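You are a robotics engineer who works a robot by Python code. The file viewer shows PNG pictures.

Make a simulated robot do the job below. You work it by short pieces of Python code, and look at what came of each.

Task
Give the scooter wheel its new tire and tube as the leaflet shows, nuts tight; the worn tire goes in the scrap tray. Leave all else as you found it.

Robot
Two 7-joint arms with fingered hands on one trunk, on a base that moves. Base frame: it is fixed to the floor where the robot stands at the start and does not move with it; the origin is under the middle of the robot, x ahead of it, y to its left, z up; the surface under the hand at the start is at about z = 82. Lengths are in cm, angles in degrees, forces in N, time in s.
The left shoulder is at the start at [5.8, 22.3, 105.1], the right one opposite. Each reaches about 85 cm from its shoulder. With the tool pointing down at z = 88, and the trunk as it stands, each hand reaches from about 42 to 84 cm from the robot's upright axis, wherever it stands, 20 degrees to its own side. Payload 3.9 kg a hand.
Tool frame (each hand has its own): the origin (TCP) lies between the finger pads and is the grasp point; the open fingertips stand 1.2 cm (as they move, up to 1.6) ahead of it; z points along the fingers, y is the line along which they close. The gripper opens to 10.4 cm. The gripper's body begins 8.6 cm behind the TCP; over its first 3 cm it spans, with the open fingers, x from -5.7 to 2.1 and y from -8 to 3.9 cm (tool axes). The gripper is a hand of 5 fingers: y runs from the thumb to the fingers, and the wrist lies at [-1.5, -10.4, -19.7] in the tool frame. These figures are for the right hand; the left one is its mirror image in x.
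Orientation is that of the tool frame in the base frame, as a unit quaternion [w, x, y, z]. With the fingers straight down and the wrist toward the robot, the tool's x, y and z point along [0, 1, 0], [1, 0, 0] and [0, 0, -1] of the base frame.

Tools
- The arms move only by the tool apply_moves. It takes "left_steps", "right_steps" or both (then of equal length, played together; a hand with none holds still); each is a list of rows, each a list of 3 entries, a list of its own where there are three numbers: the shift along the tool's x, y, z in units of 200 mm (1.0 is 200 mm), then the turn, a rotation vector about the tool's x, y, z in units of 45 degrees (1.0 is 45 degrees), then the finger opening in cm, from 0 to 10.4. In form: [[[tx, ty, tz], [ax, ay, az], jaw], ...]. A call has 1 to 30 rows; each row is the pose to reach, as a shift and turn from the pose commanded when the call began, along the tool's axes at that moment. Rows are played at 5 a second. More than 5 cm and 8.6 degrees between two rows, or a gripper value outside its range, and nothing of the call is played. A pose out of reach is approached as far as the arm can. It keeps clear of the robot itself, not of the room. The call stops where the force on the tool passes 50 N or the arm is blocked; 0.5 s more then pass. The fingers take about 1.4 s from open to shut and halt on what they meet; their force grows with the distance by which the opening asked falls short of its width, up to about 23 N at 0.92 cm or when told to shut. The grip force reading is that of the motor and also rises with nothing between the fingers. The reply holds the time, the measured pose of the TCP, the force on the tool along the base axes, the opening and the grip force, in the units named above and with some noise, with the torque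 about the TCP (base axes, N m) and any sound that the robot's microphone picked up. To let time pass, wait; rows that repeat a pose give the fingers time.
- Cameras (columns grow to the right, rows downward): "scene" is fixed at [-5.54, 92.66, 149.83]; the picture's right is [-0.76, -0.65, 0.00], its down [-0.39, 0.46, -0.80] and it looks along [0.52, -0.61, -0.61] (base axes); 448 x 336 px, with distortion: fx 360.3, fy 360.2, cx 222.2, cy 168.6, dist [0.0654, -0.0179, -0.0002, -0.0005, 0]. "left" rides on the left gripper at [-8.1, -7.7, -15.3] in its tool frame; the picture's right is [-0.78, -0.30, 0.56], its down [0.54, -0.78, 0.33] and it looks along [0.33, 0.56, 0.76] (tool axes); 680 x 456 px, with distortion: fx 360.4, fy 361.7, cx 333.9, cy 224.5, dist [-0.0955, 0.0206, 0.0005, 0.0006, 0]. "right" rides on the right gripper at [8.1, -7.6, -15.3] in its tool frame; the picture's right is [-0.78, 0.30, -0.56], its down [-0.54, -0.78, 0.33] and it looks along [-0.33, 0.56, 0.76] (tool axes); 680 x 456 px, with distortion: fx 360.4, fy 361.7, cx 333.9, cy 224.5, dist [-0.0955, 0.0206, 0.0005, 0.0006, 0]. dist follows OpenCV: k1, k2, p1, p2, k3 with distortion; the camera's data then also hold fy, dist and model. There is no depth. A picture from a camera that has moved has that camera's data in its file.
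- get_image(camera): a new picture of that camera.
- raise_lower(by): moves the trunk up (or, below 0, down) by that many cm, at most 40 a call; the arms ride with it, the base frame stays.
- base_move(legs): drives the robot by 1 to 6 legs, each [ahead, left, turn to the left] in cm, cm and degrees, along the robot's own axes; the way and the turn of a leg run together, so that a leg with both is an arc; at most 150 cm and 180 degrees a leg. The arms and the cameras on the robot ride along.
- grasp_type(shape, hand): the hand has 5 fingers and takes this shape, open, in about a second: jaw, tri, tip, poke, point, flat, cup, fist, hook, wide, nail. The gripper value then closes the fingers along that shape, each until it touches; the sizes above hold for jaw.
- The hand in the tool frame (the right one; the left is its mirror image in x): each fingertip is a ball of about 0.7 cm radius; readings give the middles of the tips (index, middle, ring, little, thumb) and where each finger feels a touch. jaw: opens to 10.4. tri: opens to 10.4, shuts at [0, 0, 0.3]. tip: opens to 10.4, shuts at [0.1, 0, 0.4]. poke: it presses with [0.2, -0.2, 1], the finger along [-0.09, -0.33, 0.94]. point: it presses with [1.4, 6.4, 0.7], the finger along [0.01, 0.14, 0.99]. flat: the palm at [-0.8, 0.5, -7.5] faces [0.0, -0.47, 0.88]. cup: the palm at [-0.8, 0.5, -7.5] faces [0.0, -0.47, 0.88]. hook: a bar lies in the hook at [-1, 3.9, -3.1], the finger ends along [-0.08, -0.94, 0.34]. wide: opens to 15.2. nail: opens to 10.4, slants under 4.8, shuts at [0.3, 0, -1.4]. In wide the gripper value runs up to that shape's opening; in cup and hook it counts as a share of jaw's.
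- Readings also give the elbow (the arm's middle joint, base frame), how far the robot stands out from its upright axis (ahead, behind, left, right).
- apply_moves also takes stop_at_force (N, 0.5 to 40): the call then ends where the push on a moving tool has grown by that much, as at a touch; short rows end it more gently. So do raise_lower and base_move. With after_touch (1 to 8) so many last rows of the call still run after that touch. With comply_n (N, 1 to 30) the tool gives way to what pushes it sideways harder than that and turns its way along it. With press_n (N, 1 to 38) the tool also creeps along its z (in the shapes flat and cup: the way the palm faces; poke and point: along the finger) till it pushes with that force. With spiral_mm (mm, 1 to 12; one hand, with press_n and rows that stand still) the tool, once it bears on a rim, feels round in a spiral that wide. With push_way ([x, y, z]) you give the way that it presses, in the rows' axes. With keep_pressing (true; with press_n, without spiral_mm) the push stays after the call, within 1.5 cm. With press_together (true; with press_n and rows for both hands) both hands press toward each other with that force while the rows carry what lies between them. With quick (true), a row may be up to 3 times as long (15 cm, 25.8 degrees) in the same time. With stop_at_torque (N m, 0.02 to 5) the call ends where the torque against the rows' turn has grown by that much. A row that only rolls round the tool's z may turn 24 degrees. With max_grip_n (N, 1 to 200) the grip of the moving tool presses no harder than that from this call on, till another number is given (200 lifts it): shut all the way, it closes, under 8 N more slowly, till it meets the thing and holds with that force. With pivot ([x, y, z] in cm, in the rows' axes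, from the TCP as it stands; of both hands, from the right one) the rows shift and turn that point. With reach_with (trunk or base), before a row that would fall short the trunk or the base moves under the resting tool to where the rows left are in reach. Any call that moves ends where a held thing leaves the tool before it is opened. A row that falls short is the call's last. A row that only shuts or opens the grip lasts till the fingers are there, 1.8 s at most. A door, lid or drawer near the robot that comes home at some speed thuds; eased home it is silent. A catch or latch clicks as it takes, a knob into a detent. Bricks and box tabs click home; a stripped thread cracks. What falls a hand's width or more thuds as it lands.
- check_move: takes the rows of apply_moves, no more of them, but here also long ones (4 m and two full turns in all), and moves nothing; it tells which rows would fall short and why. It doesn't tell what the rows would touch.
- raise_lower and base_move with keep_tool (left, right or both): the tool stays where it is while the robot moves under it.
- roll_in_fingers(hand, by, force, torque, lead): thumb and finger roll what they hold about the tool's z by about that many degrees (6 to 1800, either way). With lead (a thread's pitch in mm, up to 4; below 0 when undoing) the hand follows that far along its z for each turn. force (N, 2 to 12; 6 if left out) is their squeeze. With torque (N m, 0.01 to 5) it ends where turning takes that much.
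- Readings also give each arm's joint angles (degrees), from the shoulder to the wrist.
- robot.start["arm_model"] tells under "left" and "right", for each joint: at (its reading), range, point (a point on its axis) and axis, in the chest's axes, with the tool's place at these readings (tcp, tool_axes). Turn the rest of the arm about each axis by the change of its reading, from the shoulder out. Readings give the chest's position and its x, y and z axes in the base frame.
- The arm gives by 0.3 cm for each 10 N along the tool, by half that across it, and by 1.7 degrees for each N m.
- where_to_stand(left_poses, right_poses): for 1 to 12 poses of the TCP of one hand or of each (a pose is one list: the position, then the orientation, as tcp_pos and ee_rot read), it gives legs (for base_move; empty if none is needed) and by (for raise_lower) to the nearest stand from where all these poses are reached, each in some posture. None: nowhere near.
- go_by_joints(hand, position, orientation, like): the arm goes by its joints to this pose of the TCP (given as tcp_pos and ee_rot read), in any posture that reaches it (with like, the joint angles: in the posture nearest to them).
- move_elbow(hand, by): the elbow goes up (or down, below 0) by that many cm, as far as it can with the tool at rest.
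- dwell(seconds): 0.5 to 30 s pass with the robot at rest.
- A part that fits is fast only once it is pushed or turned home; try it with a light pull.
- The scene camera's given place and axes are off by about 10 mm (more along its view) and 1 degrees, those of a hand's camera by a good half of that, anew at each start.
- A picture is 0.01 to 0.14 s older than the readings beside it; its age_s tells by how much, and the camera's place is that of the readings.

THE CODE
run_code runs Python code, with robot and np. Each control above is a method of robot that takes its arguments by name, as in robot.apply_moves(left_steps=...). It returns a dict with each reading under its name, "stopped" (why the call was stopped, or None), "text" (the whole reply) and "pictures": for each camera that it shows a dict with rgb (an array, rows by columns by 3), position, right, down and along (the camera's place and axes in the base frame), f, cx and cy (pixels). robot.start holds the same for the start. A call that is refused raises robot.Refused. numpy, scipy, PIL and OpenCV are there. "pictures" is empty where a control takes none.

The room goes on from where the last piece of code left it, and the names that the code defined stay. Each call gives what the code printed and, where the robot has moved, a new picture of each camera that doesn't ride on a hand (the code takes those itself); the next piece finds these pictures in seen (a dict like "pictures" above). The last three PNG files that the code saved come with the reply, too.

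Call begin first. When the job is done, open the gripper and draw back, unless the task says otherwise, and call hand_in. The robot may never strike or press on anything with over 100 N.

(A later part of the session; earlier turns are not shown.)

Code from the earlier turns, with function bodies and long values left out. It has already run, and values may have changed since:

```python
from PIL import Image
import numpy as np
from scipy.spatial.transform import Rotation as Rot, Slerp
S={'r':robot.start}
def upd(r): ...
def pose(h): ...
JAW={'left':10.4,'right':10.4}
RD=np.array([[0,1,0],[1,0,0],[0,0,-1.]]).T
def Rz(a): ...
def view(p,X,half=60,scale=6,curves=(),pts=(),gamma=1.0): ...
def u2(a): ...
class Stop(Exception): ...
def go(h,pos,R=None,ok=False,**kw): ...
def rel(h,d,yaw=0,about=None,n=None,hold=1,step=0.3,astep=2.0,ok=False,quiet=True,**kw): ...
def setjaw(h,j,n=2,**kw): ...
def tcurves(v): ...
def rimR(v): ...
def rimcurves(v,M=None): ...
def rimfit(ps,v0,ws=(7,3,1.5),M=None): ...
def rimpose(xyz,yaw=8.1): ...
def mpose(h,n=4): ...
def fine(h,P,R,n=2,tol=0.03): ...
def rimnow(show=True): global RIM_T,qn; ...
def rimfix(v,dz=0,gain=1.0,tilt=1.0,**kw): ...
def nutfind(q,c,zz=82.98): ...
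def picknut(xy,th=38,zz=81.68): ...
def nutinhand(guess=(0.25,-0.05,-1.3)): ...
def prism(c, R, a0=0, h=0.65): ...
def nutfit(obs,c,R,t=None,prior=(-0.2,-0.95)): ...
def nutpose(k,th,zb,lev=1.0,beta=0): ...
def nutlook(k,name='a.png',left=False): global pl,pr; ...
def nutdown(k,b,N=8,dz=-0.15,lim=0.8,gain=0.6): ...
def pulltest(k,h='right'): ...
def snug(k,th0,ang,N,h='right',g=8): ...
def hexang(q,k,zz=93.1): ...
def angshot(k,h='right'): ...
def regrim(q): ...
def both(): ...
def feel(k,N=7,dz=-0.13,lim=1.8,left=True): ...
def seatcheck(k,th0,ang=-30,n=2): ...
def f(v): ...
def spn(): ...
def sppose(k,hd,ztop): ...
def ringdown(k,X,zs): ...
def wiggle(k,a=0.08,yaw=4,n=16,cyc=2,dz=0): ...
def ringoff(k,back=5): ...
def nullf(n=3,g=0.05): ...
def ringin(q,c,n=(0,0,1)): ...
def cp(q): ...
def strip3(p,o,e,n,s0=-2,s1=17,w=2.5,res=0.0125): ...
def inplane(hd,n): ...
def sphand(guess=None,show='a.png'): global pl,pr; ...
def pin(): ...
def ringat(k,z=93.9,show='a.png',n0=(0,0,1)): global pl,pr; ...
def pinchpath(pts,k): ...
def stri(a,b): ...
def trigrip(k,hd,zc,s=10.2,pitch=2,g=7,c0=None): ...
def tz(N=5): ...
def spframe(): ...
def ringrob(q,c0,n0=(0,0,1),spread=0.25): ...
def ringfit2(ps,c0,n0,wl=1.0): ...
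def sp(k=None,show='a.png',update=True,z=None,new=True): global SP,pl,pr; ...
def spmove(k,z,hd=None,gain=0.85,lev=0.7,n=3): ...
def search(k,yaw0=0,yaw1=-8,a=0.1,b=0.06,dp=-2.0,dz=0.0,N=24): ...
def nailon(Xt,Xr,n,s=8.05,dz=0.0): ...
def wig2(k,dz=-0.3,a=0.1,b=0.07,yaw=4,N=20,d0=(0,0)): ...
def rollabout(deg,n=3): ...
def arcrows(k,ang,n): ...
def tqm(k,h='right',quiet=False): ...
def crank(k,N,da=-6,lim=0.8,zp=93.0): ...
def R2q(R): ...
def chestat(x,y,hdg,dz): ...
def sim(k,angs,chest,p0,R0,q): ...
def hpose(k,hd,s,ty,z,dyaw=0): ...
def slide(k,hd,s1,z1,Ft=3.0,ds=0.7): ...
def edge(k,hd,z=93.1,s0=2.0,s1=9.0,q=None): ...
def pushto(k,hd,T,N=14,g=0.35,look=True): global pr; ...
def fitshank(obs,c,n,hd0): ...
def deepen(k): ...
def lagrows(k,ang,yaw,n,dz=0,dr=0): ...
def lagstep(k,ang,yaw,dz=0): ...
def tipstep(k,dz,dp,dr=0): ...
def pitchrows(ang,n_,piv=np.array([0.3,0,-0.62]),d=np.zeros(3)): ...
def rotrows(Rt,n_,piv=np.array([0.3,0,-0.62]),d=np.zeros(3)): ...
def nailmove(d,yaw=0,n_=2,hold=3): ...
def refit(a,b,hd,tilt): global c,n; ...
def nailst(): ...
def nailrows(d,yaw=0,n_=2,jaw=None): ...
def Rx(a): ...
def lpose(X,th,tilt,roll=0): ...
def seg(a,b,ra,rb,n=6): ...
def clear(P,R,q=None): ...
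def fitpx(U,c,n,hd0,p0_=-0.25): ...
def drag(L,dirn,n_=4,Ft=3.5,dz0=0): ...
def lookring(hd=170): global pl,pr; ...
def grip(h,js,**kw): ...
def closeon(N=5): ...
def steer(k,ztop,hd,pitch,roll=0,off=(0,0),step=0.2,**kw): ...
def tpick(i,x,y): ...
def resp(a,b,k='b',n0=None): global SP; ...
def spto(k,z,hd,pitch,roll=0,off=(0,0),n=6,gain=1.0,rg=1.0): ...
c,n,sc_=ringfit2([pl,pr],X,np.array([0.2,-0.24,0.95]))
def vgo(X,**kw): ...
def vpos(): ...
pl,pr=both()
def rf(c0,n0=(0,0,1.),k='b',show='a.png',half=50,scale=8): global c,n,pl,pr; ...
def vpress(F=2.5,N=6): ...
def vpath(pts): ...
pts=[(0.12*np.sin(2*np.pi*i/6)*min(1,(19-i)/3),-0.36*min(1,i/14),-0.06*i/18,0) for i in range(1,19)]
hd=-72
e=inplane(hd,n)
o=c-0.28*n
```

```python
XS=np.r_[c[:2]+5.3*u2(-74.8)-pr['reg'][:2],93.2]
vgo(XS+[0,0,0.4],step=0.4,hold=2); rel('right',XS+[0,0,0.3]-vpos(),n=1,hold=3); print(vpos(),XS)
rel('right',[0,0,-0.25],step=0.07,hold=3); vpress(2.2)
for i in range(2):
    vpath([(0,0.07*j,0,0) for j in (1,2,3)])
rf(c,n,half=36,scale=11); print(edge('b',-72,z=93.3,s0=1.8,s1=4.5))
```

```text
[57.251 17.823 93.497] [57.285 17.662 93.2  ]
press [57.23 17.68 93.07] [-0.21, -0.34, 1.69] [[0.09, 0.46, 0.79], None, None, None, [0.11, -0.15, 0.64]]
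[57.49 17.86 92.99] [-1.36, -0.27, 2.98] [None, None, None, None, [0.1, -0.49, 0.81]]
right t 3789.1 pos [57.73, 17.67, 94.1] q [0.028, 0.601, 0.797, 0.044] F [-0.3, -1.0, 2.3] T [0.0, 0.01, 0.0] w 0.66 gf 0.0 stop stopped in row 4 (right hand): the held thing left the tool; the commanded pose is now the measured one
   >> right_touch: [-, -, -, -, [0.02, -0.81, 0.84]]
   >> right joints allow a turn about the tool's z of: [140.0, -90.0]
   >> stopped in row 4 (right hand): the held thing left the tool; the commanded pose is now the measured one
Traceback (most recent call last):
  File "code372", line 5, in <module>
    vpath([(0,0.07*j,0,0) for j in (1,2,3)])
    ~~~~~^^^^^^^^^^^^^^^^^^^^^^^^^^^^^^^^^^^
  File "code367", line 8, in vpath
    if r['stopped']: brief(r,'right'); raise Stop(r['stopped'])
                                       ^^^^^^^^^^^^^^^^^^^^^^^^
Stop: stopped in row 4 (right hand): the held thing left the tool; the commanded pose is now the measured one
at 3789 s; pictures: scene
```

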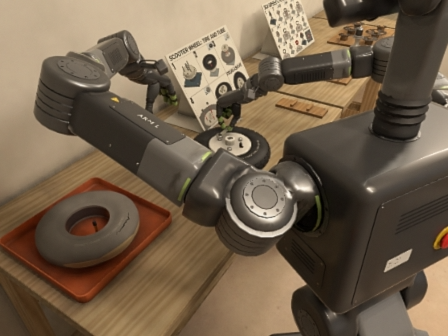

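```python
rf(c,n,half=36,scale=11); print(edge('b',-72,z=93.3,s0=1.8,s1=4.5))
hd=-72; e=inplane(hd,n); o=c-0.28*n; f_=np.cross(n,e)
Image.fromarray(np.vstack([strip3(pr,o,e,n),strip3(pl,o,e,n)])).save('b.png'); print(c)
```

```text
bottom off ax 0.27 lat 0.16 z 93.98 pitch 5.6 roll 1.8 sc 22.1 V [57.67 17.75 93.12] F [-0.5, -0.34, 0.54] [None, None, None, None, [0.09, -0.8, 0.83]]
-77.7
[56.153 22.535 93.978]
at 3793 s; pictures: scene, a.png, b.png
```

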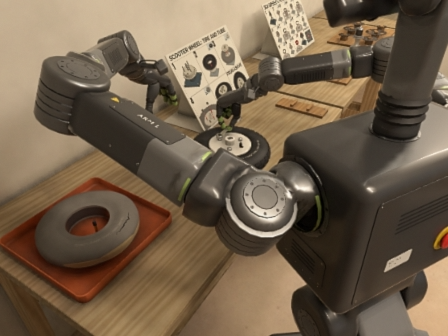

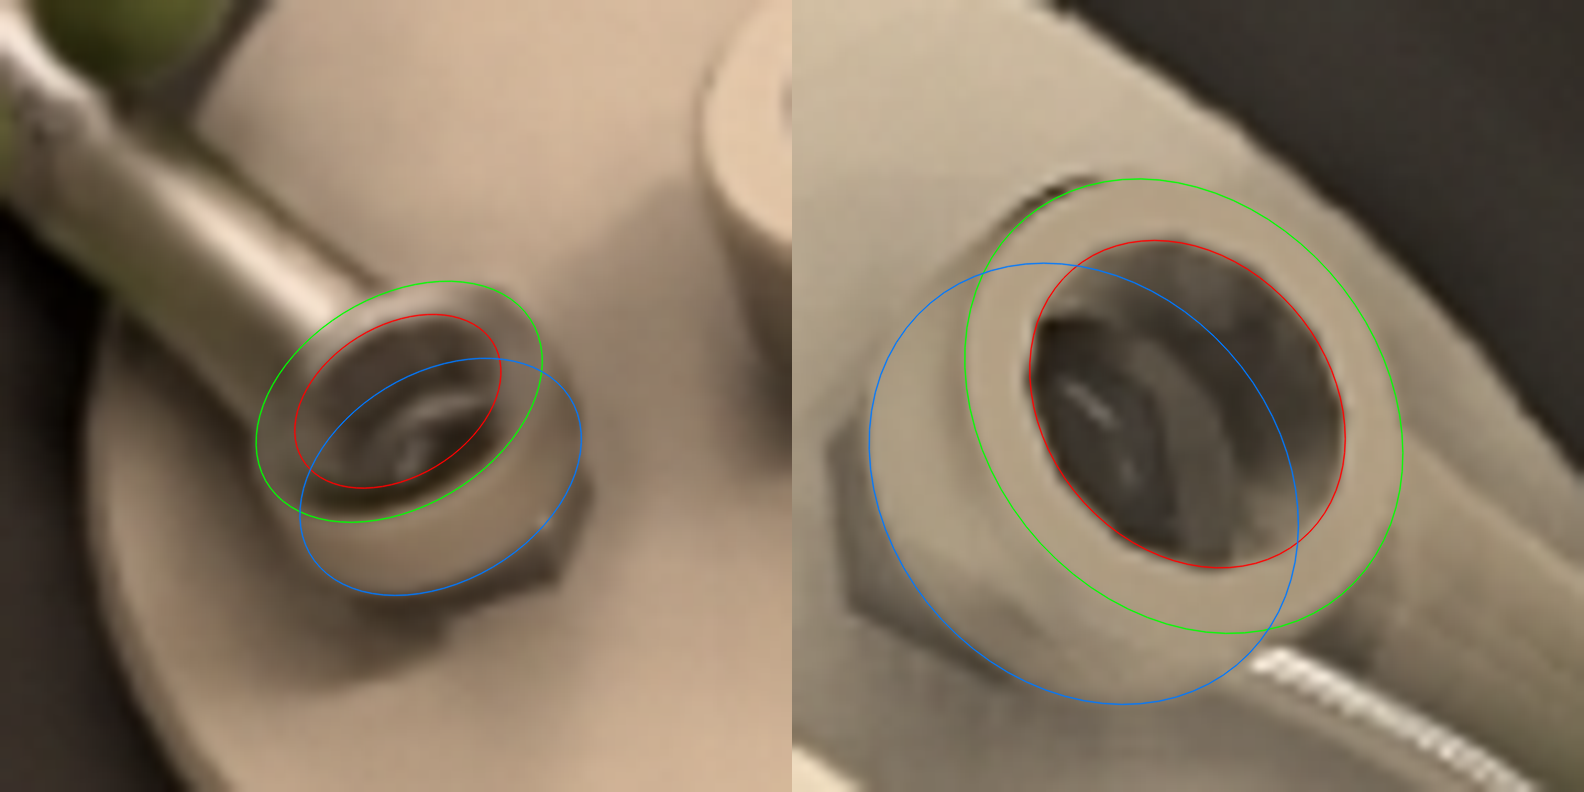

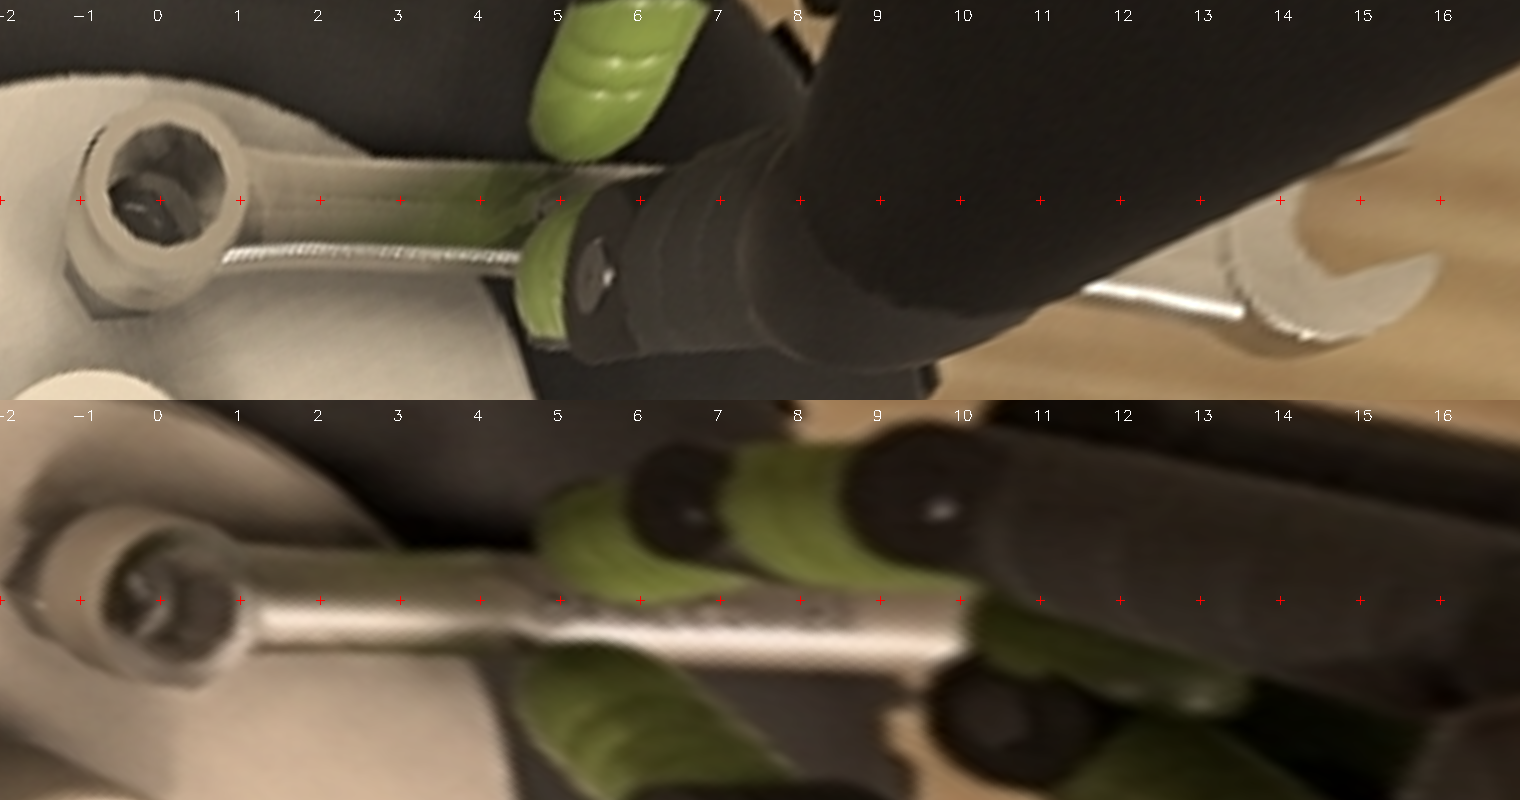

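```python
def vpath(pts,strict=False):
    p0,R0=pose('right'); v0=vpos(); rows=[]; e3=np.r_[u2(-72),0]; f3=np.r_[u2(18),0]
    for a,l,dz,ro in pts:
        Q=Rot.from_rotvec(e3*np.radians(ro)).as_matrix(); pk=v0+Q@(p0-v0)+a*e3+l*f3+[0,0,dz]
        rows.append([list(R0.T@(pk-p0)/20),list(R0.T@e3*ro/45),float(JAW['right'])])
    r=upd(robot.apply_moves(right_steps=rows+[rows[-1]]*3))
    if r['stopped']:
        print(r['stopped'])
        if 'held thing' not in r['stopped']: raise Stop(r['stopped'])
        r=upd(robot.dwell(seconds=0.5))
    print(vpos().round(2),r['right_mean force'],r.get('right_touch'))
def strips():
    global o,e,f_
    e=inplane(-72,n); o=c-0.28*n; f_=np.cross(n,e)
    Image.fromarray(np.vstack([strip3(pr,o,e,n),strip3(pl,o,e,n)])).save('b.png'); print(c)
vpress(2.5)
vpath([(-0.05*j,0.07*j,-0.005*j,0) for j in (1,2,3,4,5)])
rf(c,n,half=36,scale=11); strips()
```

```text
press [57.71 17.75 93.14] [-1.21, -0.16, 2.44] [None, None, None, None, [-0.03, -0.76, 0.95]]
[57.81 17.93 93.06] [-2.42, -1.99, 3.78] [None, None, None, None, [0.02, -0.9, 0.91]]
bottom off ax 0.18 lat 0.15 z 93.99 pitch 6.7 roll 3.8 sc 23.4 V [57.82 17.96 93.01] F [-2.02, -1.68, 2.46] [None, None, None, None, [-0.01, -0.82, 0.8]]
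[56.148 22.615 93.988]
at 3802 s; pictures: scene, a.png, b.png
```

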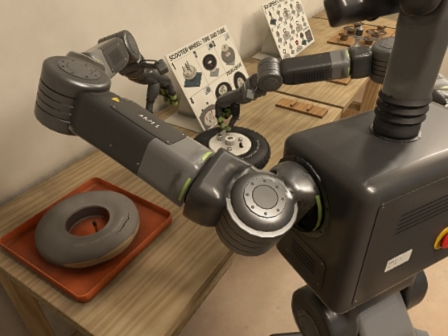

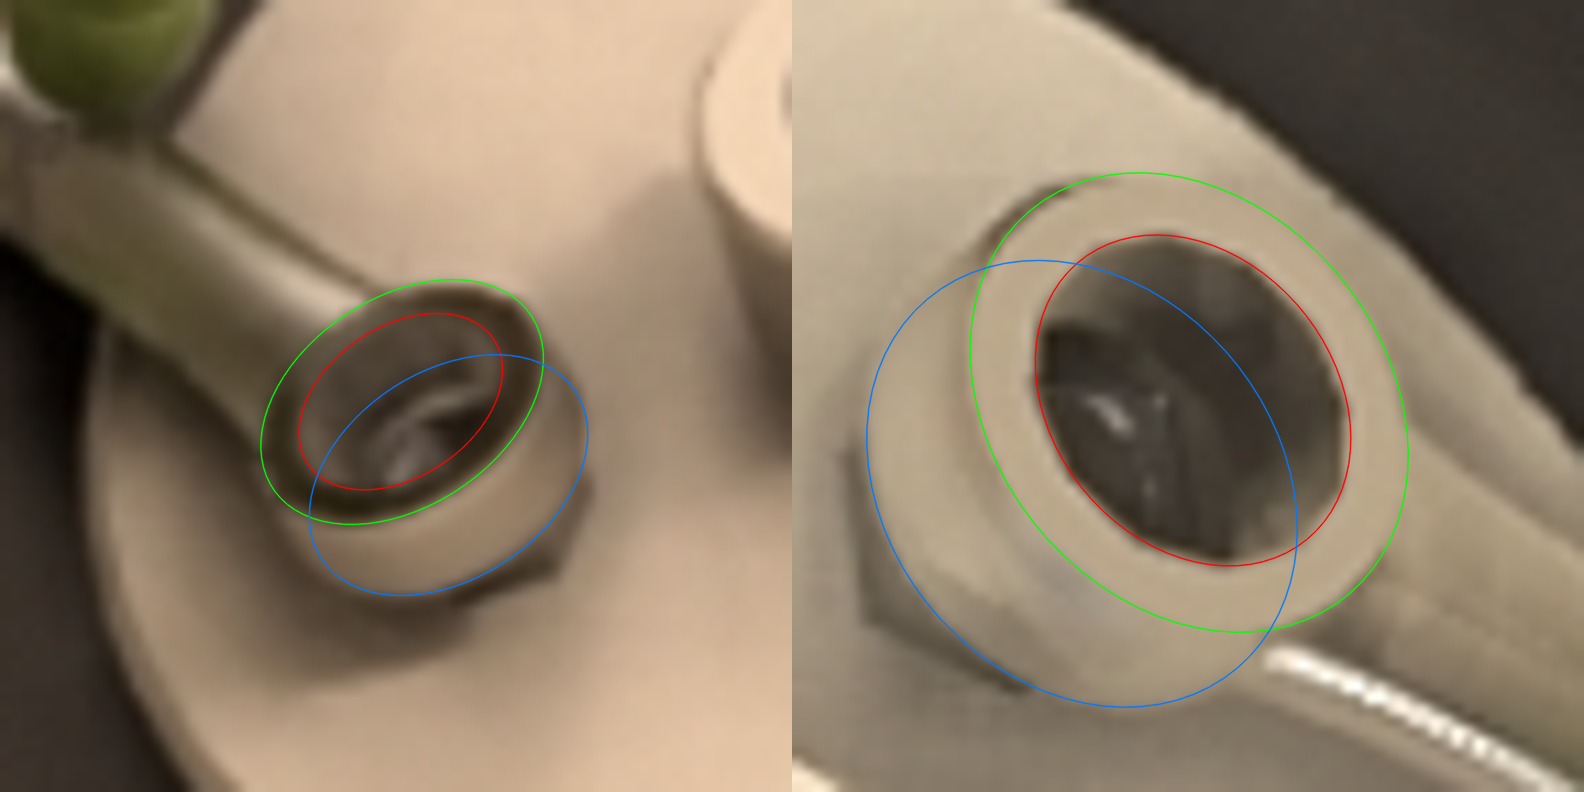

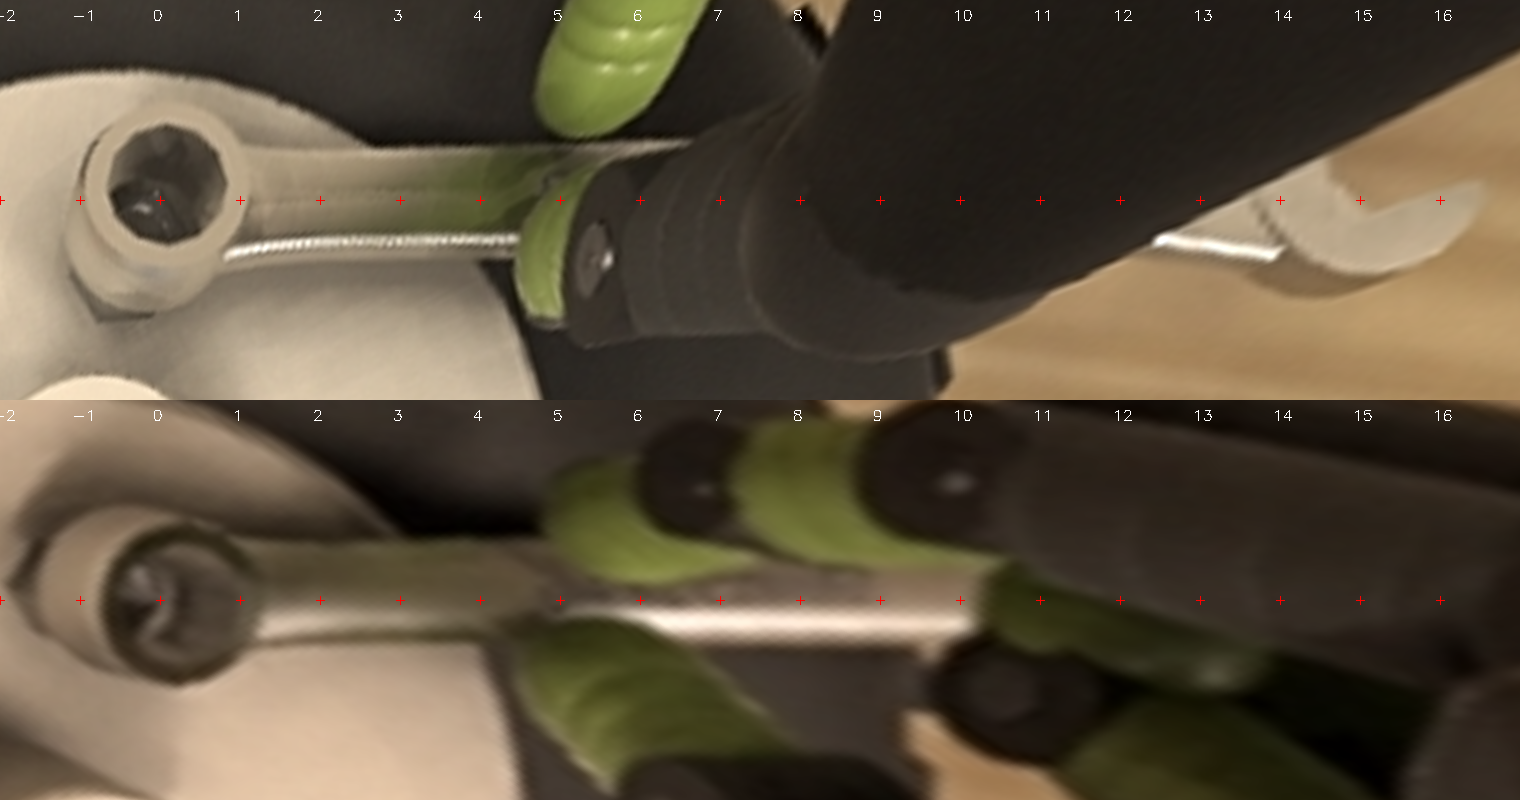

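```python
vpath([(-0.04*j,-0.035*j,0,0) for j in (1,2,3,4,5,6)])
rf(c,n,half=36,scale=11); strips()
```

```text
[57.62 18.11 93.  ] [-0.53, -1.5, 3.07] [None, None, None, None, [0.1, -0.59, 0.81]]
bottom off ax 0.05 lat 0.12 z 93.98 pitch 6.1 roll 6.2 sc 22.0 V [57.6  18.14 92.97] F [-0.34, -0.13, 1.71] [[0.14, 0.64, 0.9], None, None, None, [0.15, -0.59, 0.77]]
[56.117 22.741 93.985]
at 3808 s; pictures: scene, a.png, b.png
```

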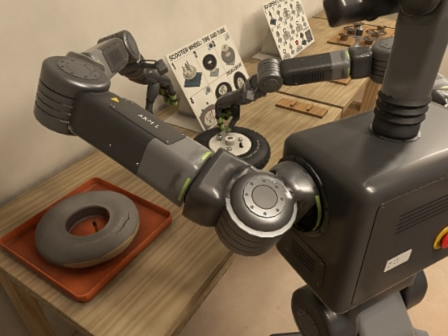

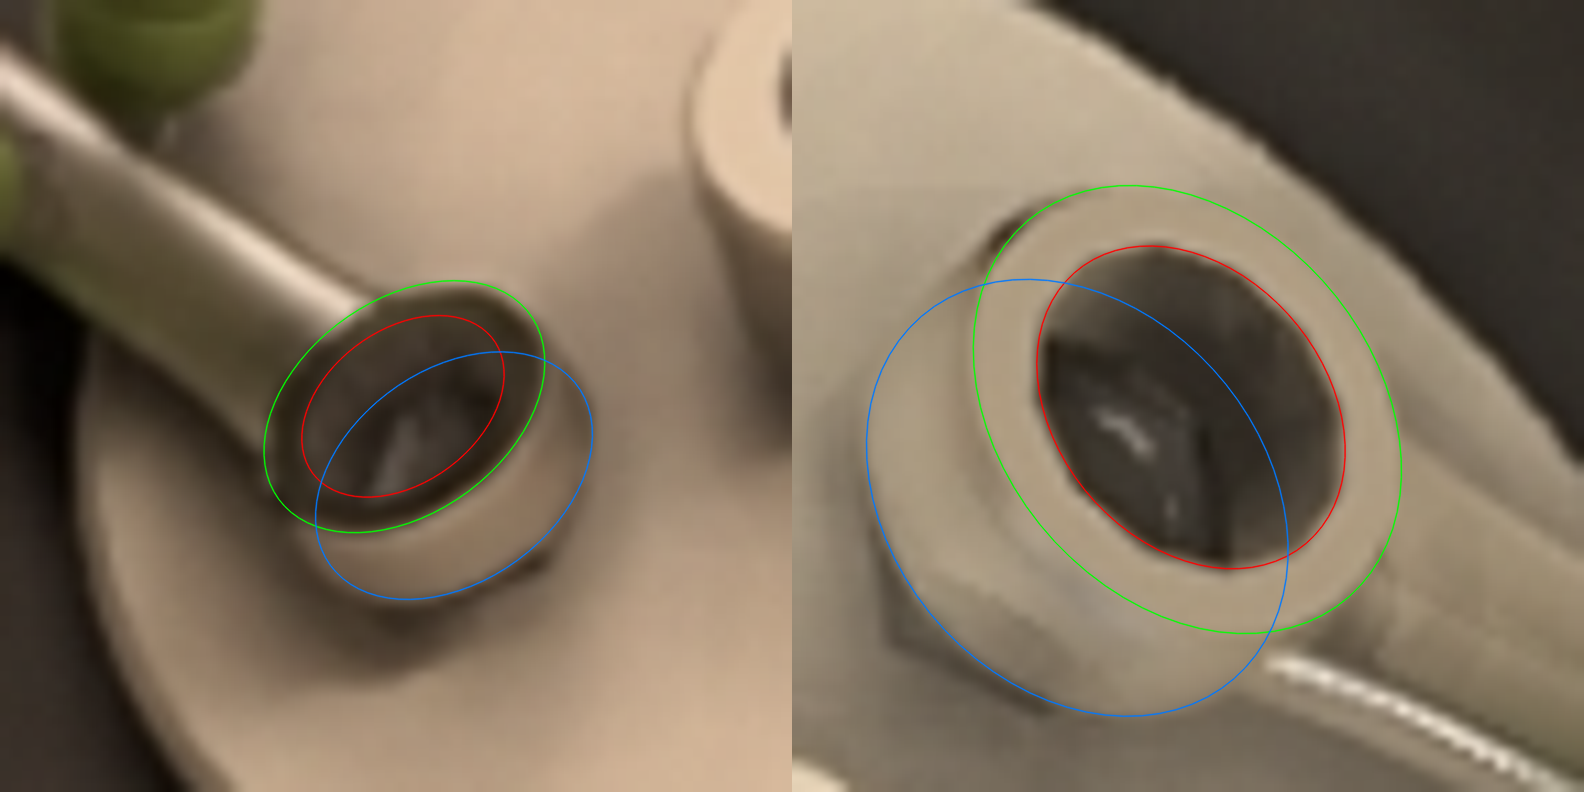

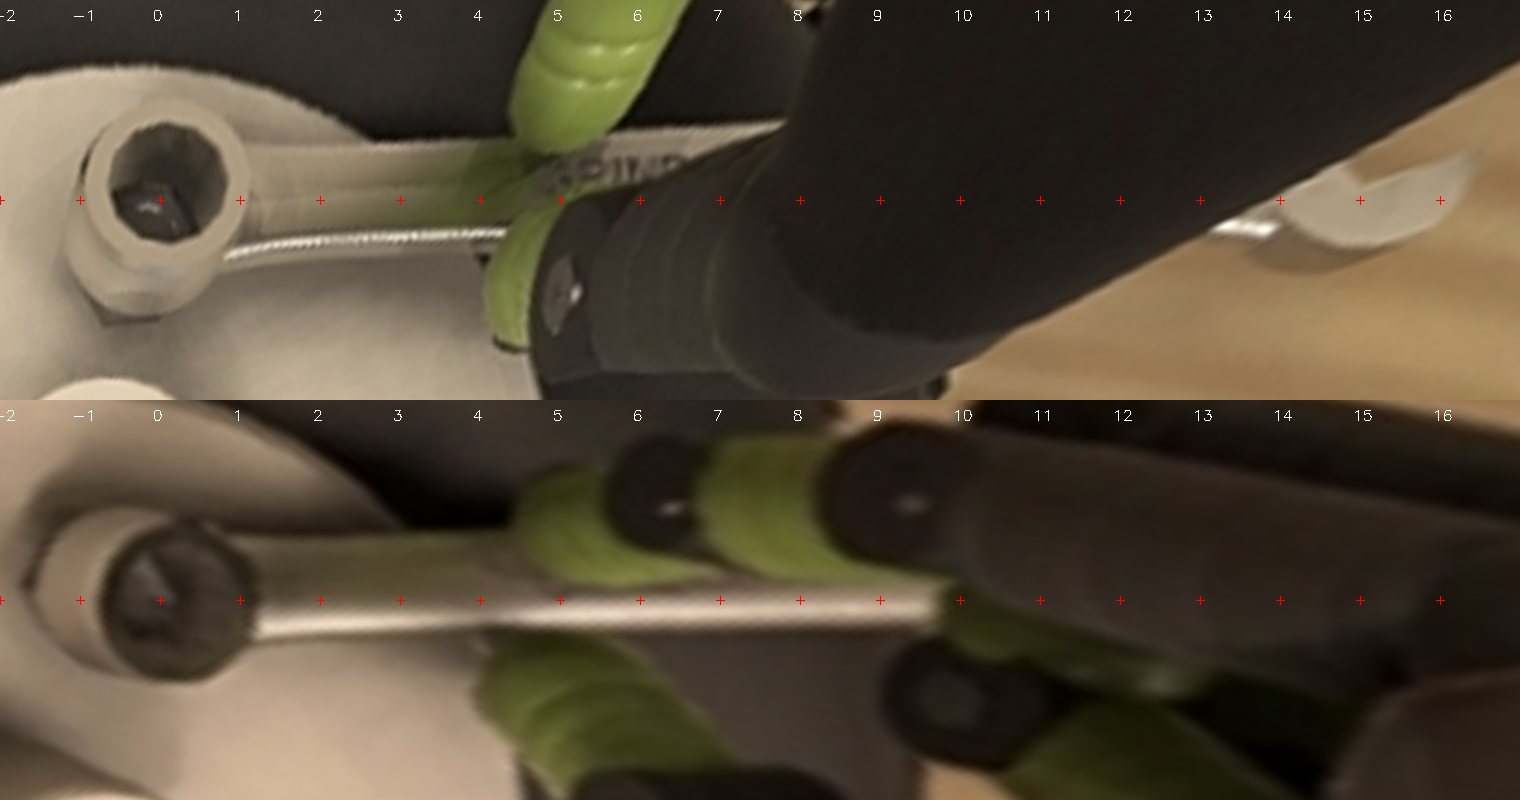

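```python
vpath([(-0.015*j,-0.035*j,-0.012*j,0) for j in (1,2,3,4,5)])
rf(c,n,half=36,scale=11); strips()
```

```text
[57.57 18.24 92.96] [0.45, -0.26, 2.1] [[0.08, 0.67, 0.94], None, None, None, [0.07, -0.51, 0.74]]
bottom off ax 0.06 lat 0.10 z 93.90 pitch 5.9 roll 9.3 sc 22.0 V [57.55 18.24 92.95] F [0.63, -0.85, 1.7] [[0.08, 0.71, 0.86], None, None, None, [0.08, -0.46, 0.65]]
[56.145 22.752 93.901]
at 3813 s; pictures: scene, a.png, b.png
```

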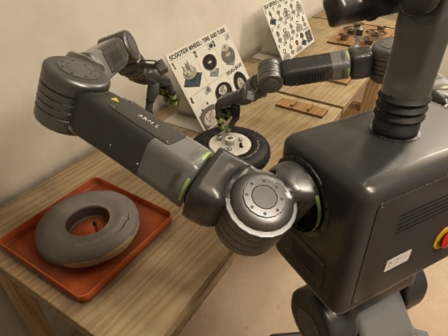

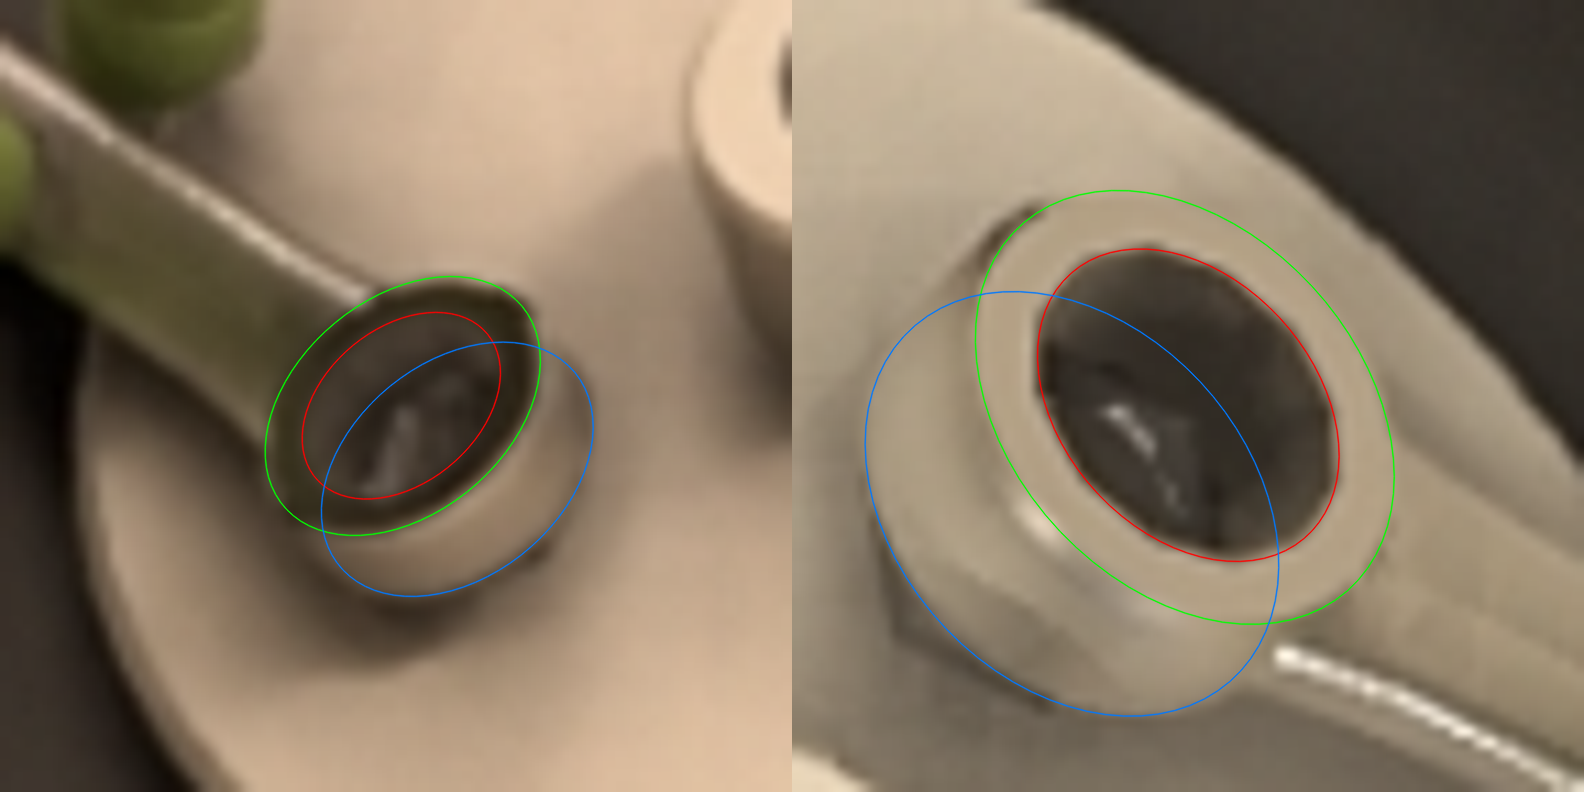

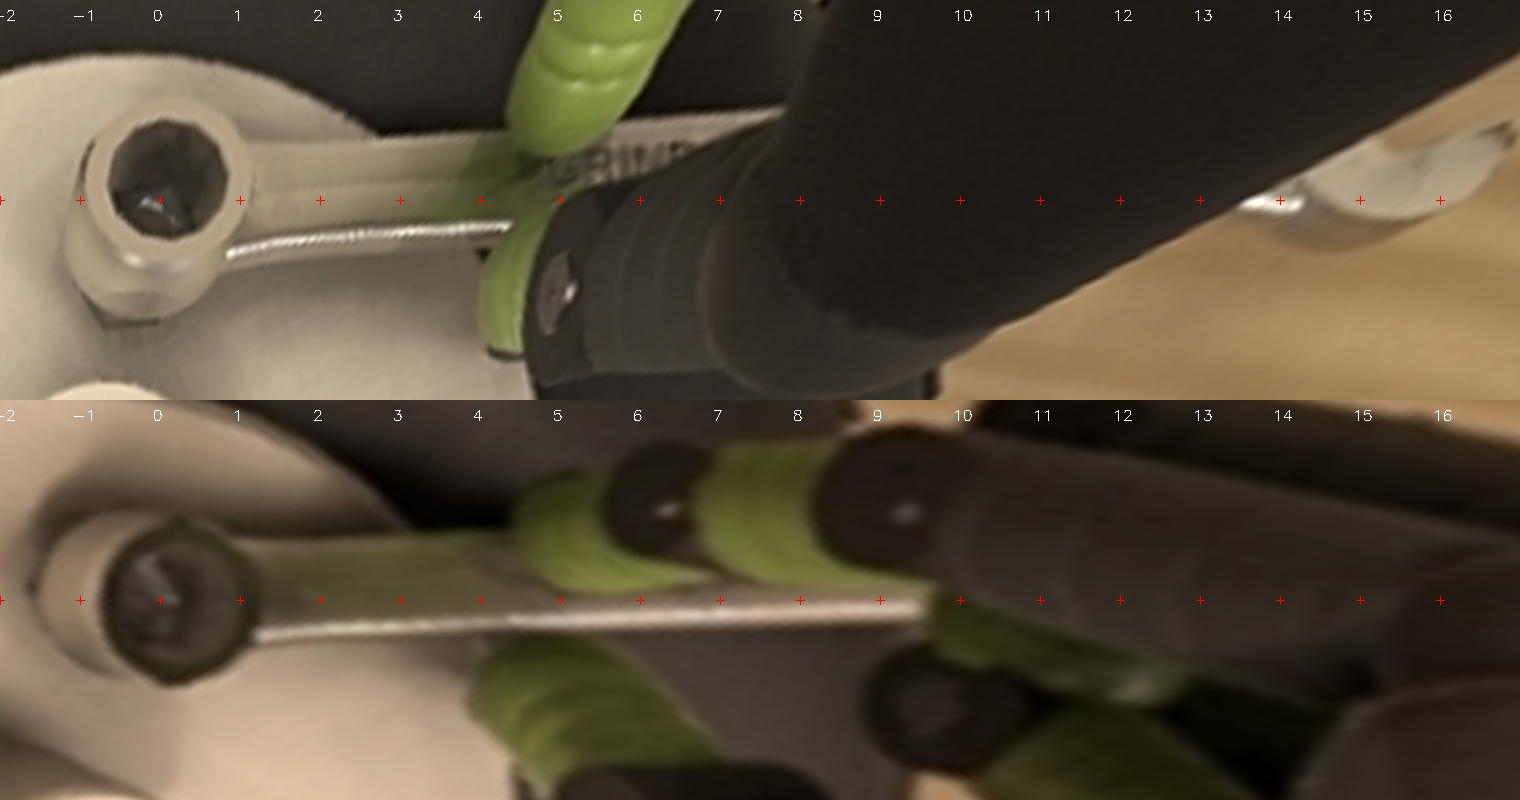

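```python
vpath([(0.08*np.sin(2*np.pi*j/6)-0.003*j,-0.017*j,-0.009*j,0.35*j) for j in range(1,13)])
rf(c,n,half=36,scale=11); strips()
```

```text
[57.17 18.1  92.79] [0.72, -1.12, 3.23] None
bottom off ax -0.06 lat -0.03 z 93.58 pitch 6.1 roll 4.5 sc 20.7 V [57.15 18.12 92.79] F [0.3, -2.12, 3.8] None
[55.917 22.8   93.583]
at 3821 s; pictures: scene, a.png, b.png
```

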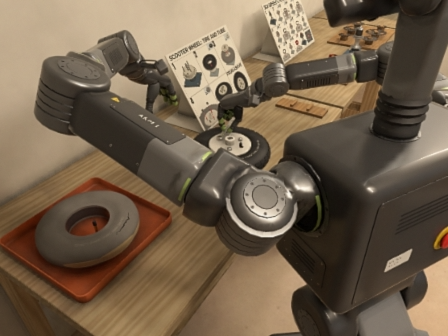

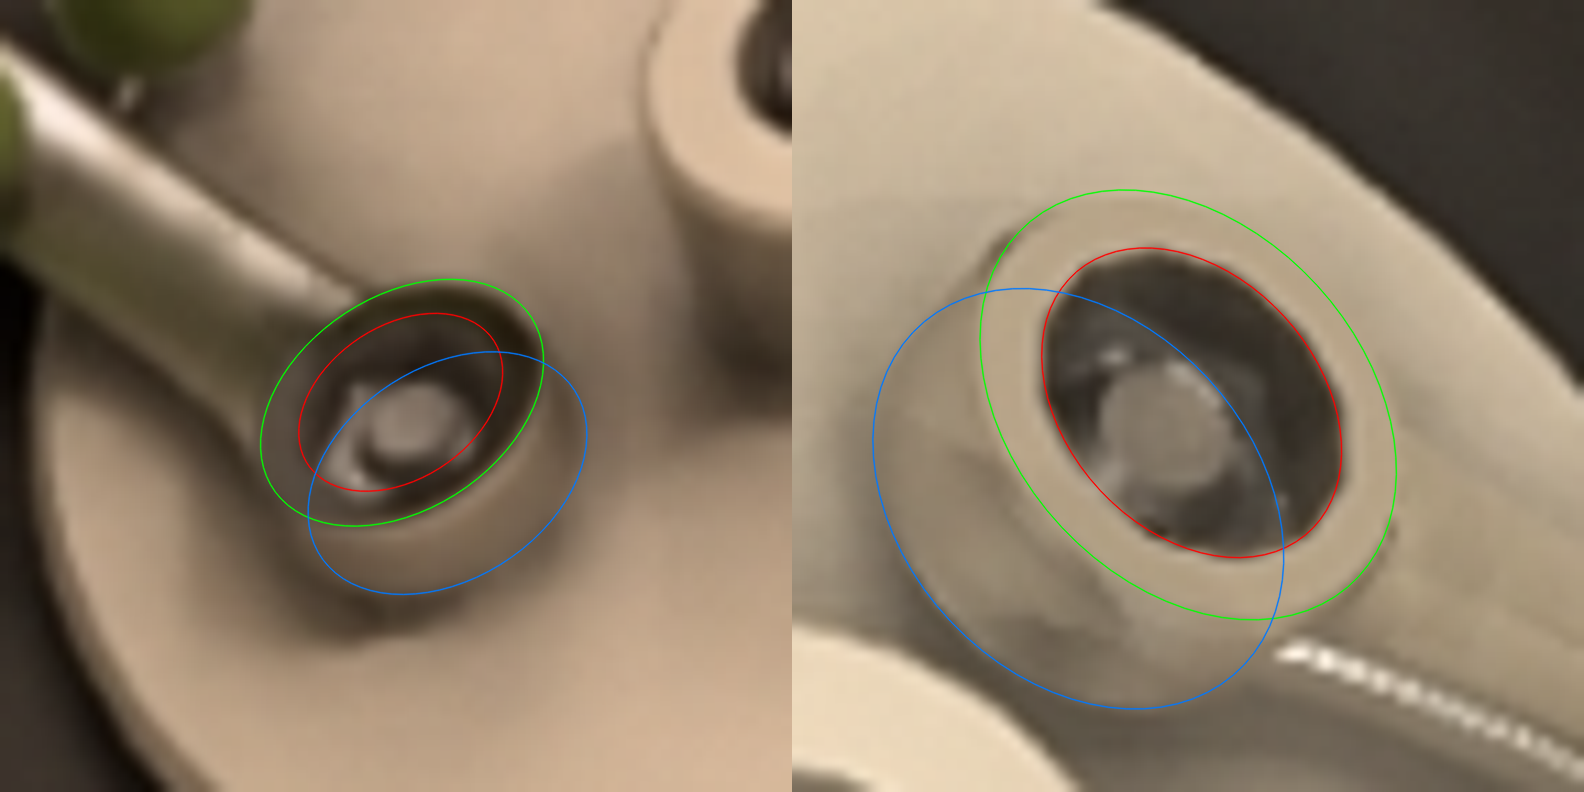

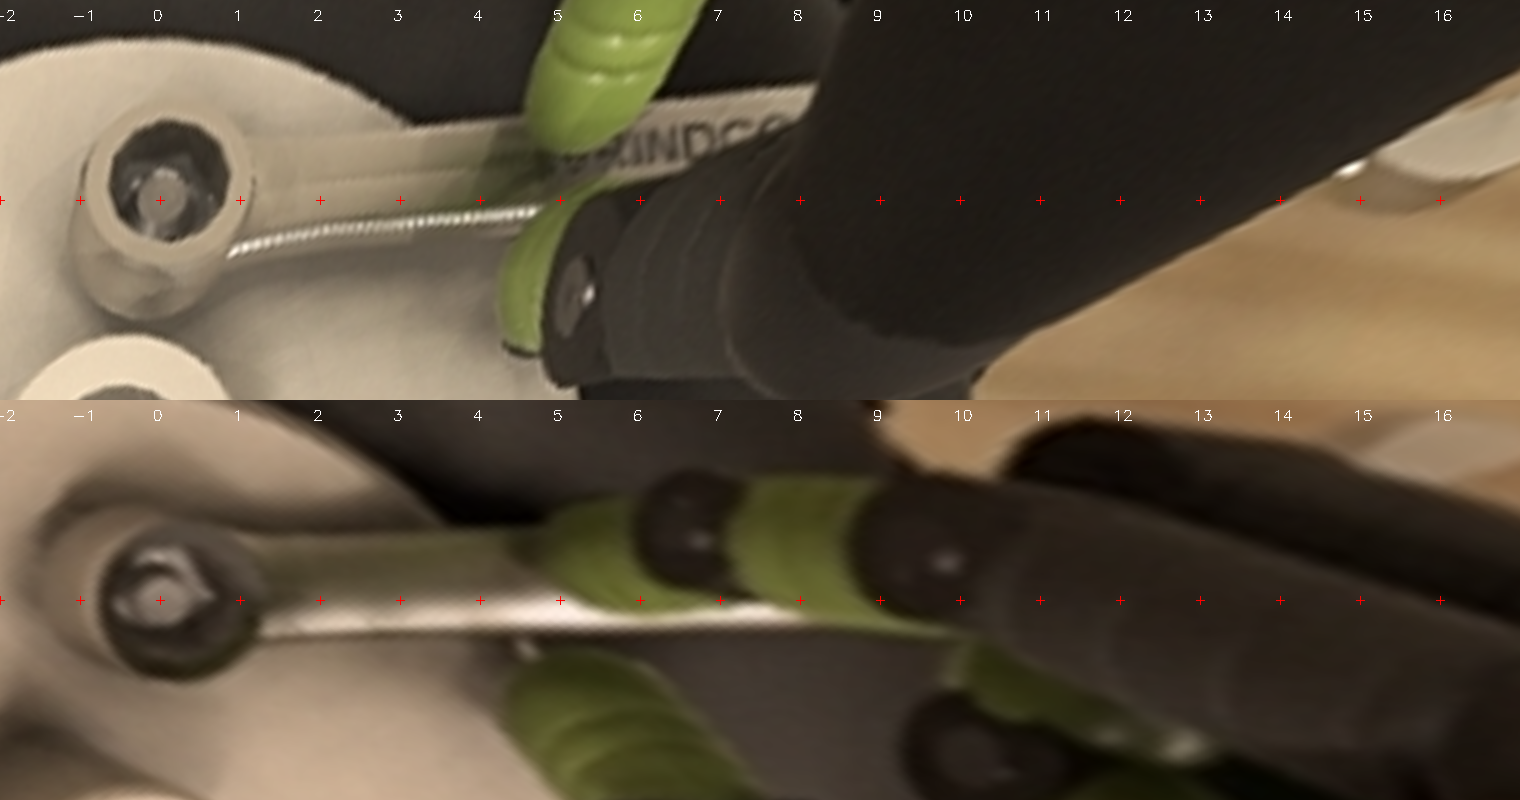

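```python
for i in range(4):
    vpath([(0.02*j*(i==0),-0.06*j,-0.004*j,0) for j in (1,2,3)])
    if S['r']['right_mean force'][0]>3.5: break
rf(c,n,half=36,scale=11); strips()
```

```text
[57.06 18.07 92.82] [0.4, -0.88, 3.31] [[0.08, 1.08, 1.21], None, None, None, None]
[56.93 17.99 92.69] [0.81, -0.63, 3.74] [[-0.13, 1.08, 1.12], None, None, None, None]
[56.77 18.16 92.82] [0.7, -0.66, 3.48] [[0.3, 1.26, 1.24], None, None, None, None]
[56.55 17.99 92.94] [1.21, -0.44, 3.56] None
bottom off ax -0.05 lat -0.00 z 93.43 pitch 5.8 roll 1.8 sc 22.3 V [56.53 17.98 92.94] F [1.0, 0.19, 2.97] [[0.3, 1.26, 1.23], None, None, None, None]
[55.901 22.79  93.432]
at 3831 s; pictures: scene, a.png, b.png
```

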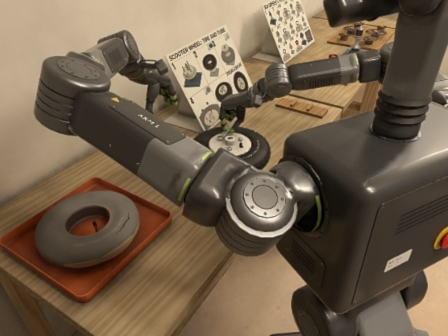

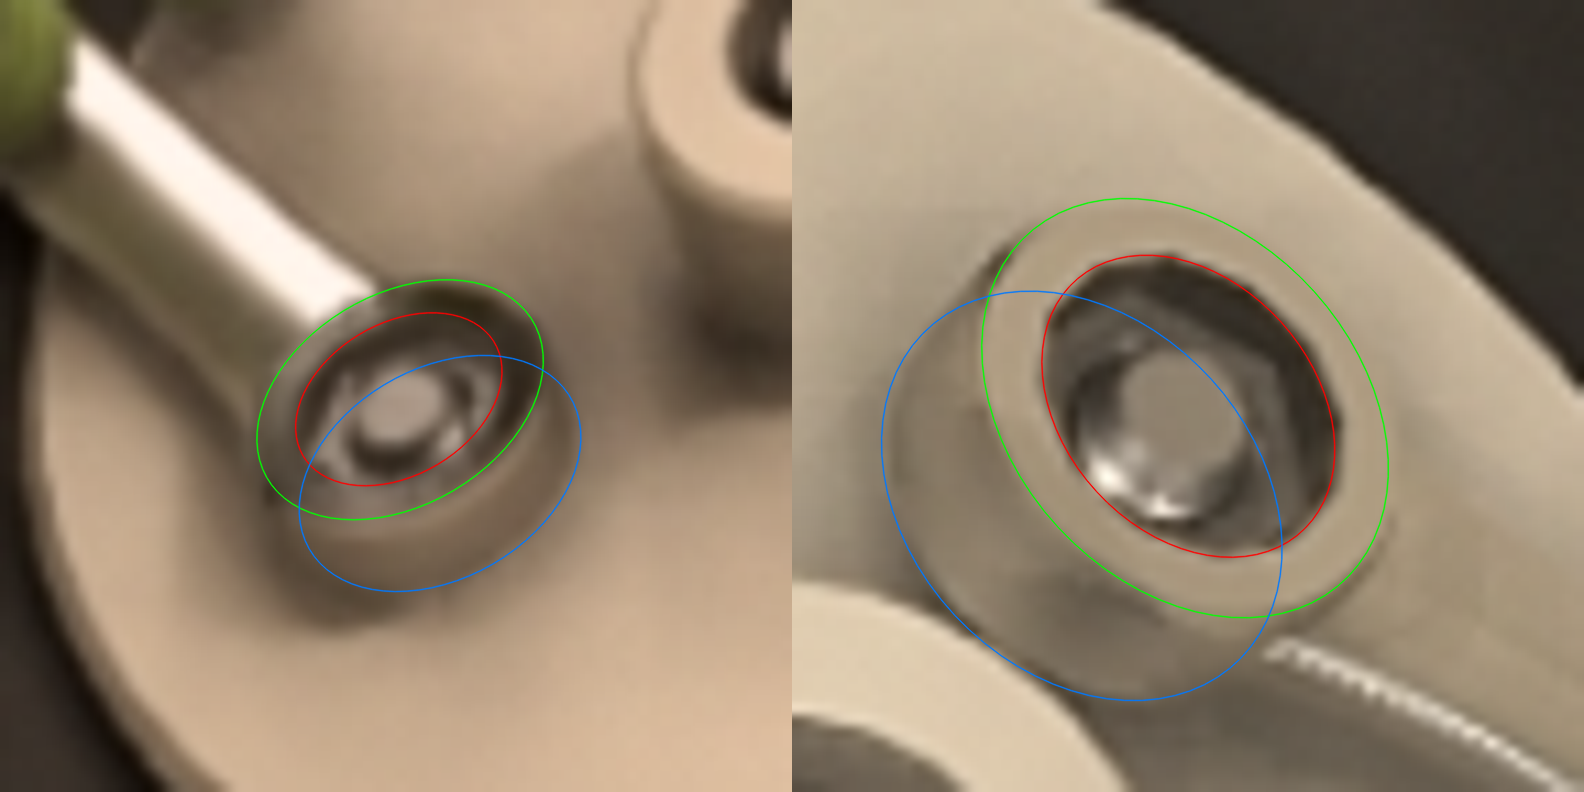

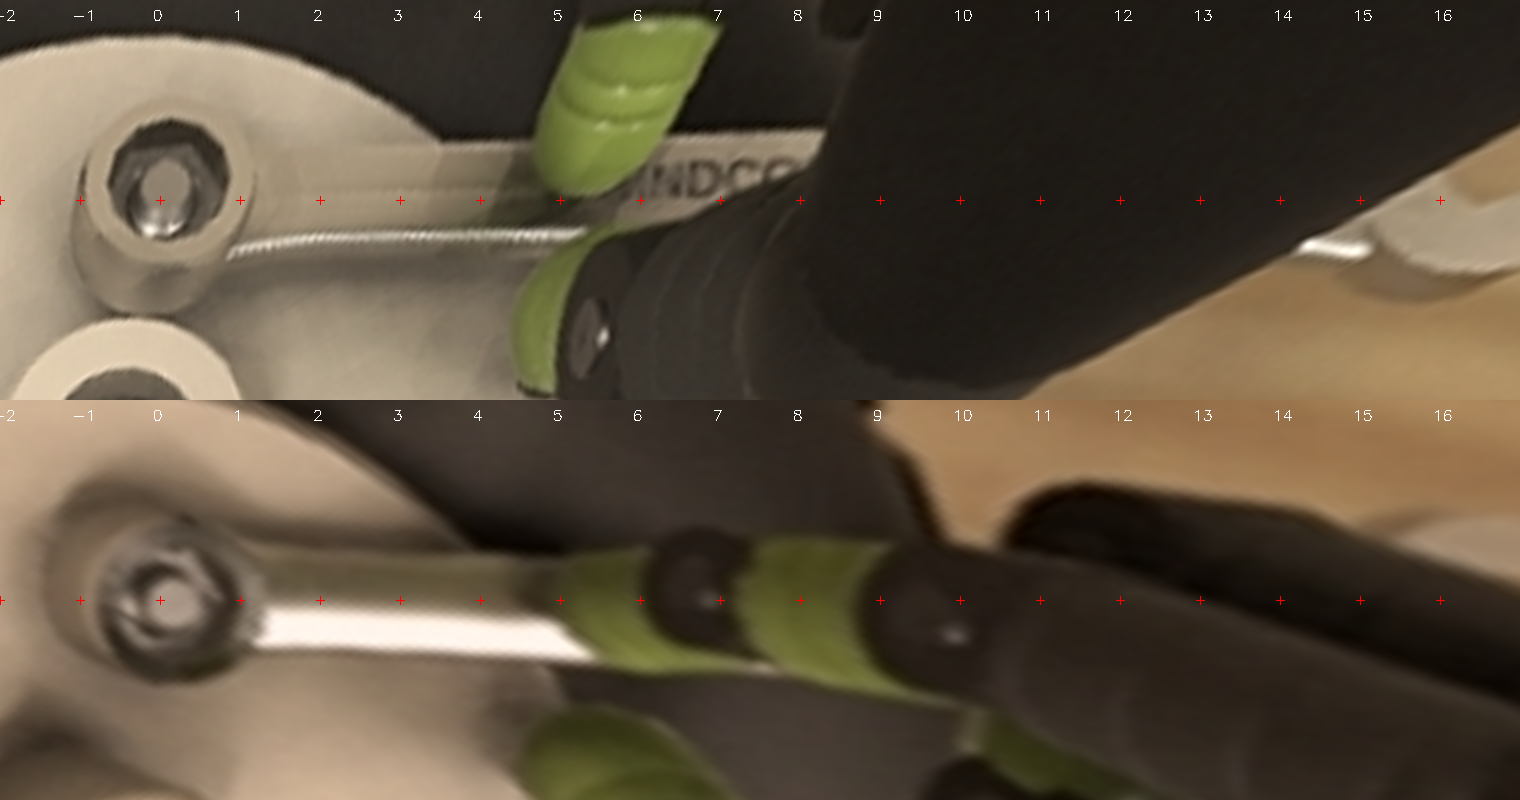

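```python
for i in range(5):
    vpath([(-0.007*j,-0.06*j,-0.004*j,0) for j in (1,2,3)])
    if S['r']['right_mean force'][0]>3.0: break
vpath([(0,0.03*j,0.07*j,0) for j in range(1,7)])
rel('right',[0,0,2.5],step=0.4,hold=1)
r=upd(robot.grasp_type(shape='nail',hand='right')); JAW['right']=10.4; setjaw('right',2.4,n=3)
P,R=hpose('b',-77,8.05,-0.12,94.0); go('right',P,R,step=0.6,astep=3,quiet=True,hold=2)
rf(c,(0,0,1.),half=36,scale=11); strips(); print(edge('b',-76))
```

```text
[56.43 17.91 92.93] [1.83, 0.28, 4.25] [[0.42, 1.19, 1.18], None, None, None, None]
[56.36 17.96 92.95] [3.25, 0.26, 4.74] [[0.49, 1.33, 1.22], None, None, None, None]
[56.48 17.97 93.06] [-0.14, -0.28, -0.08] None
bottom off ax 0.03 lat -0.03 z 93.53 pitch 0.4 roll 1.8 sc 21.2 V [57.72 15.08 93.08] F [-0.05, -0.11, 0.21] None
[55.868 22.784 93.53 ]
-74.00000000000003
at 3850 s; pictures: scene, a.png, b.png
```

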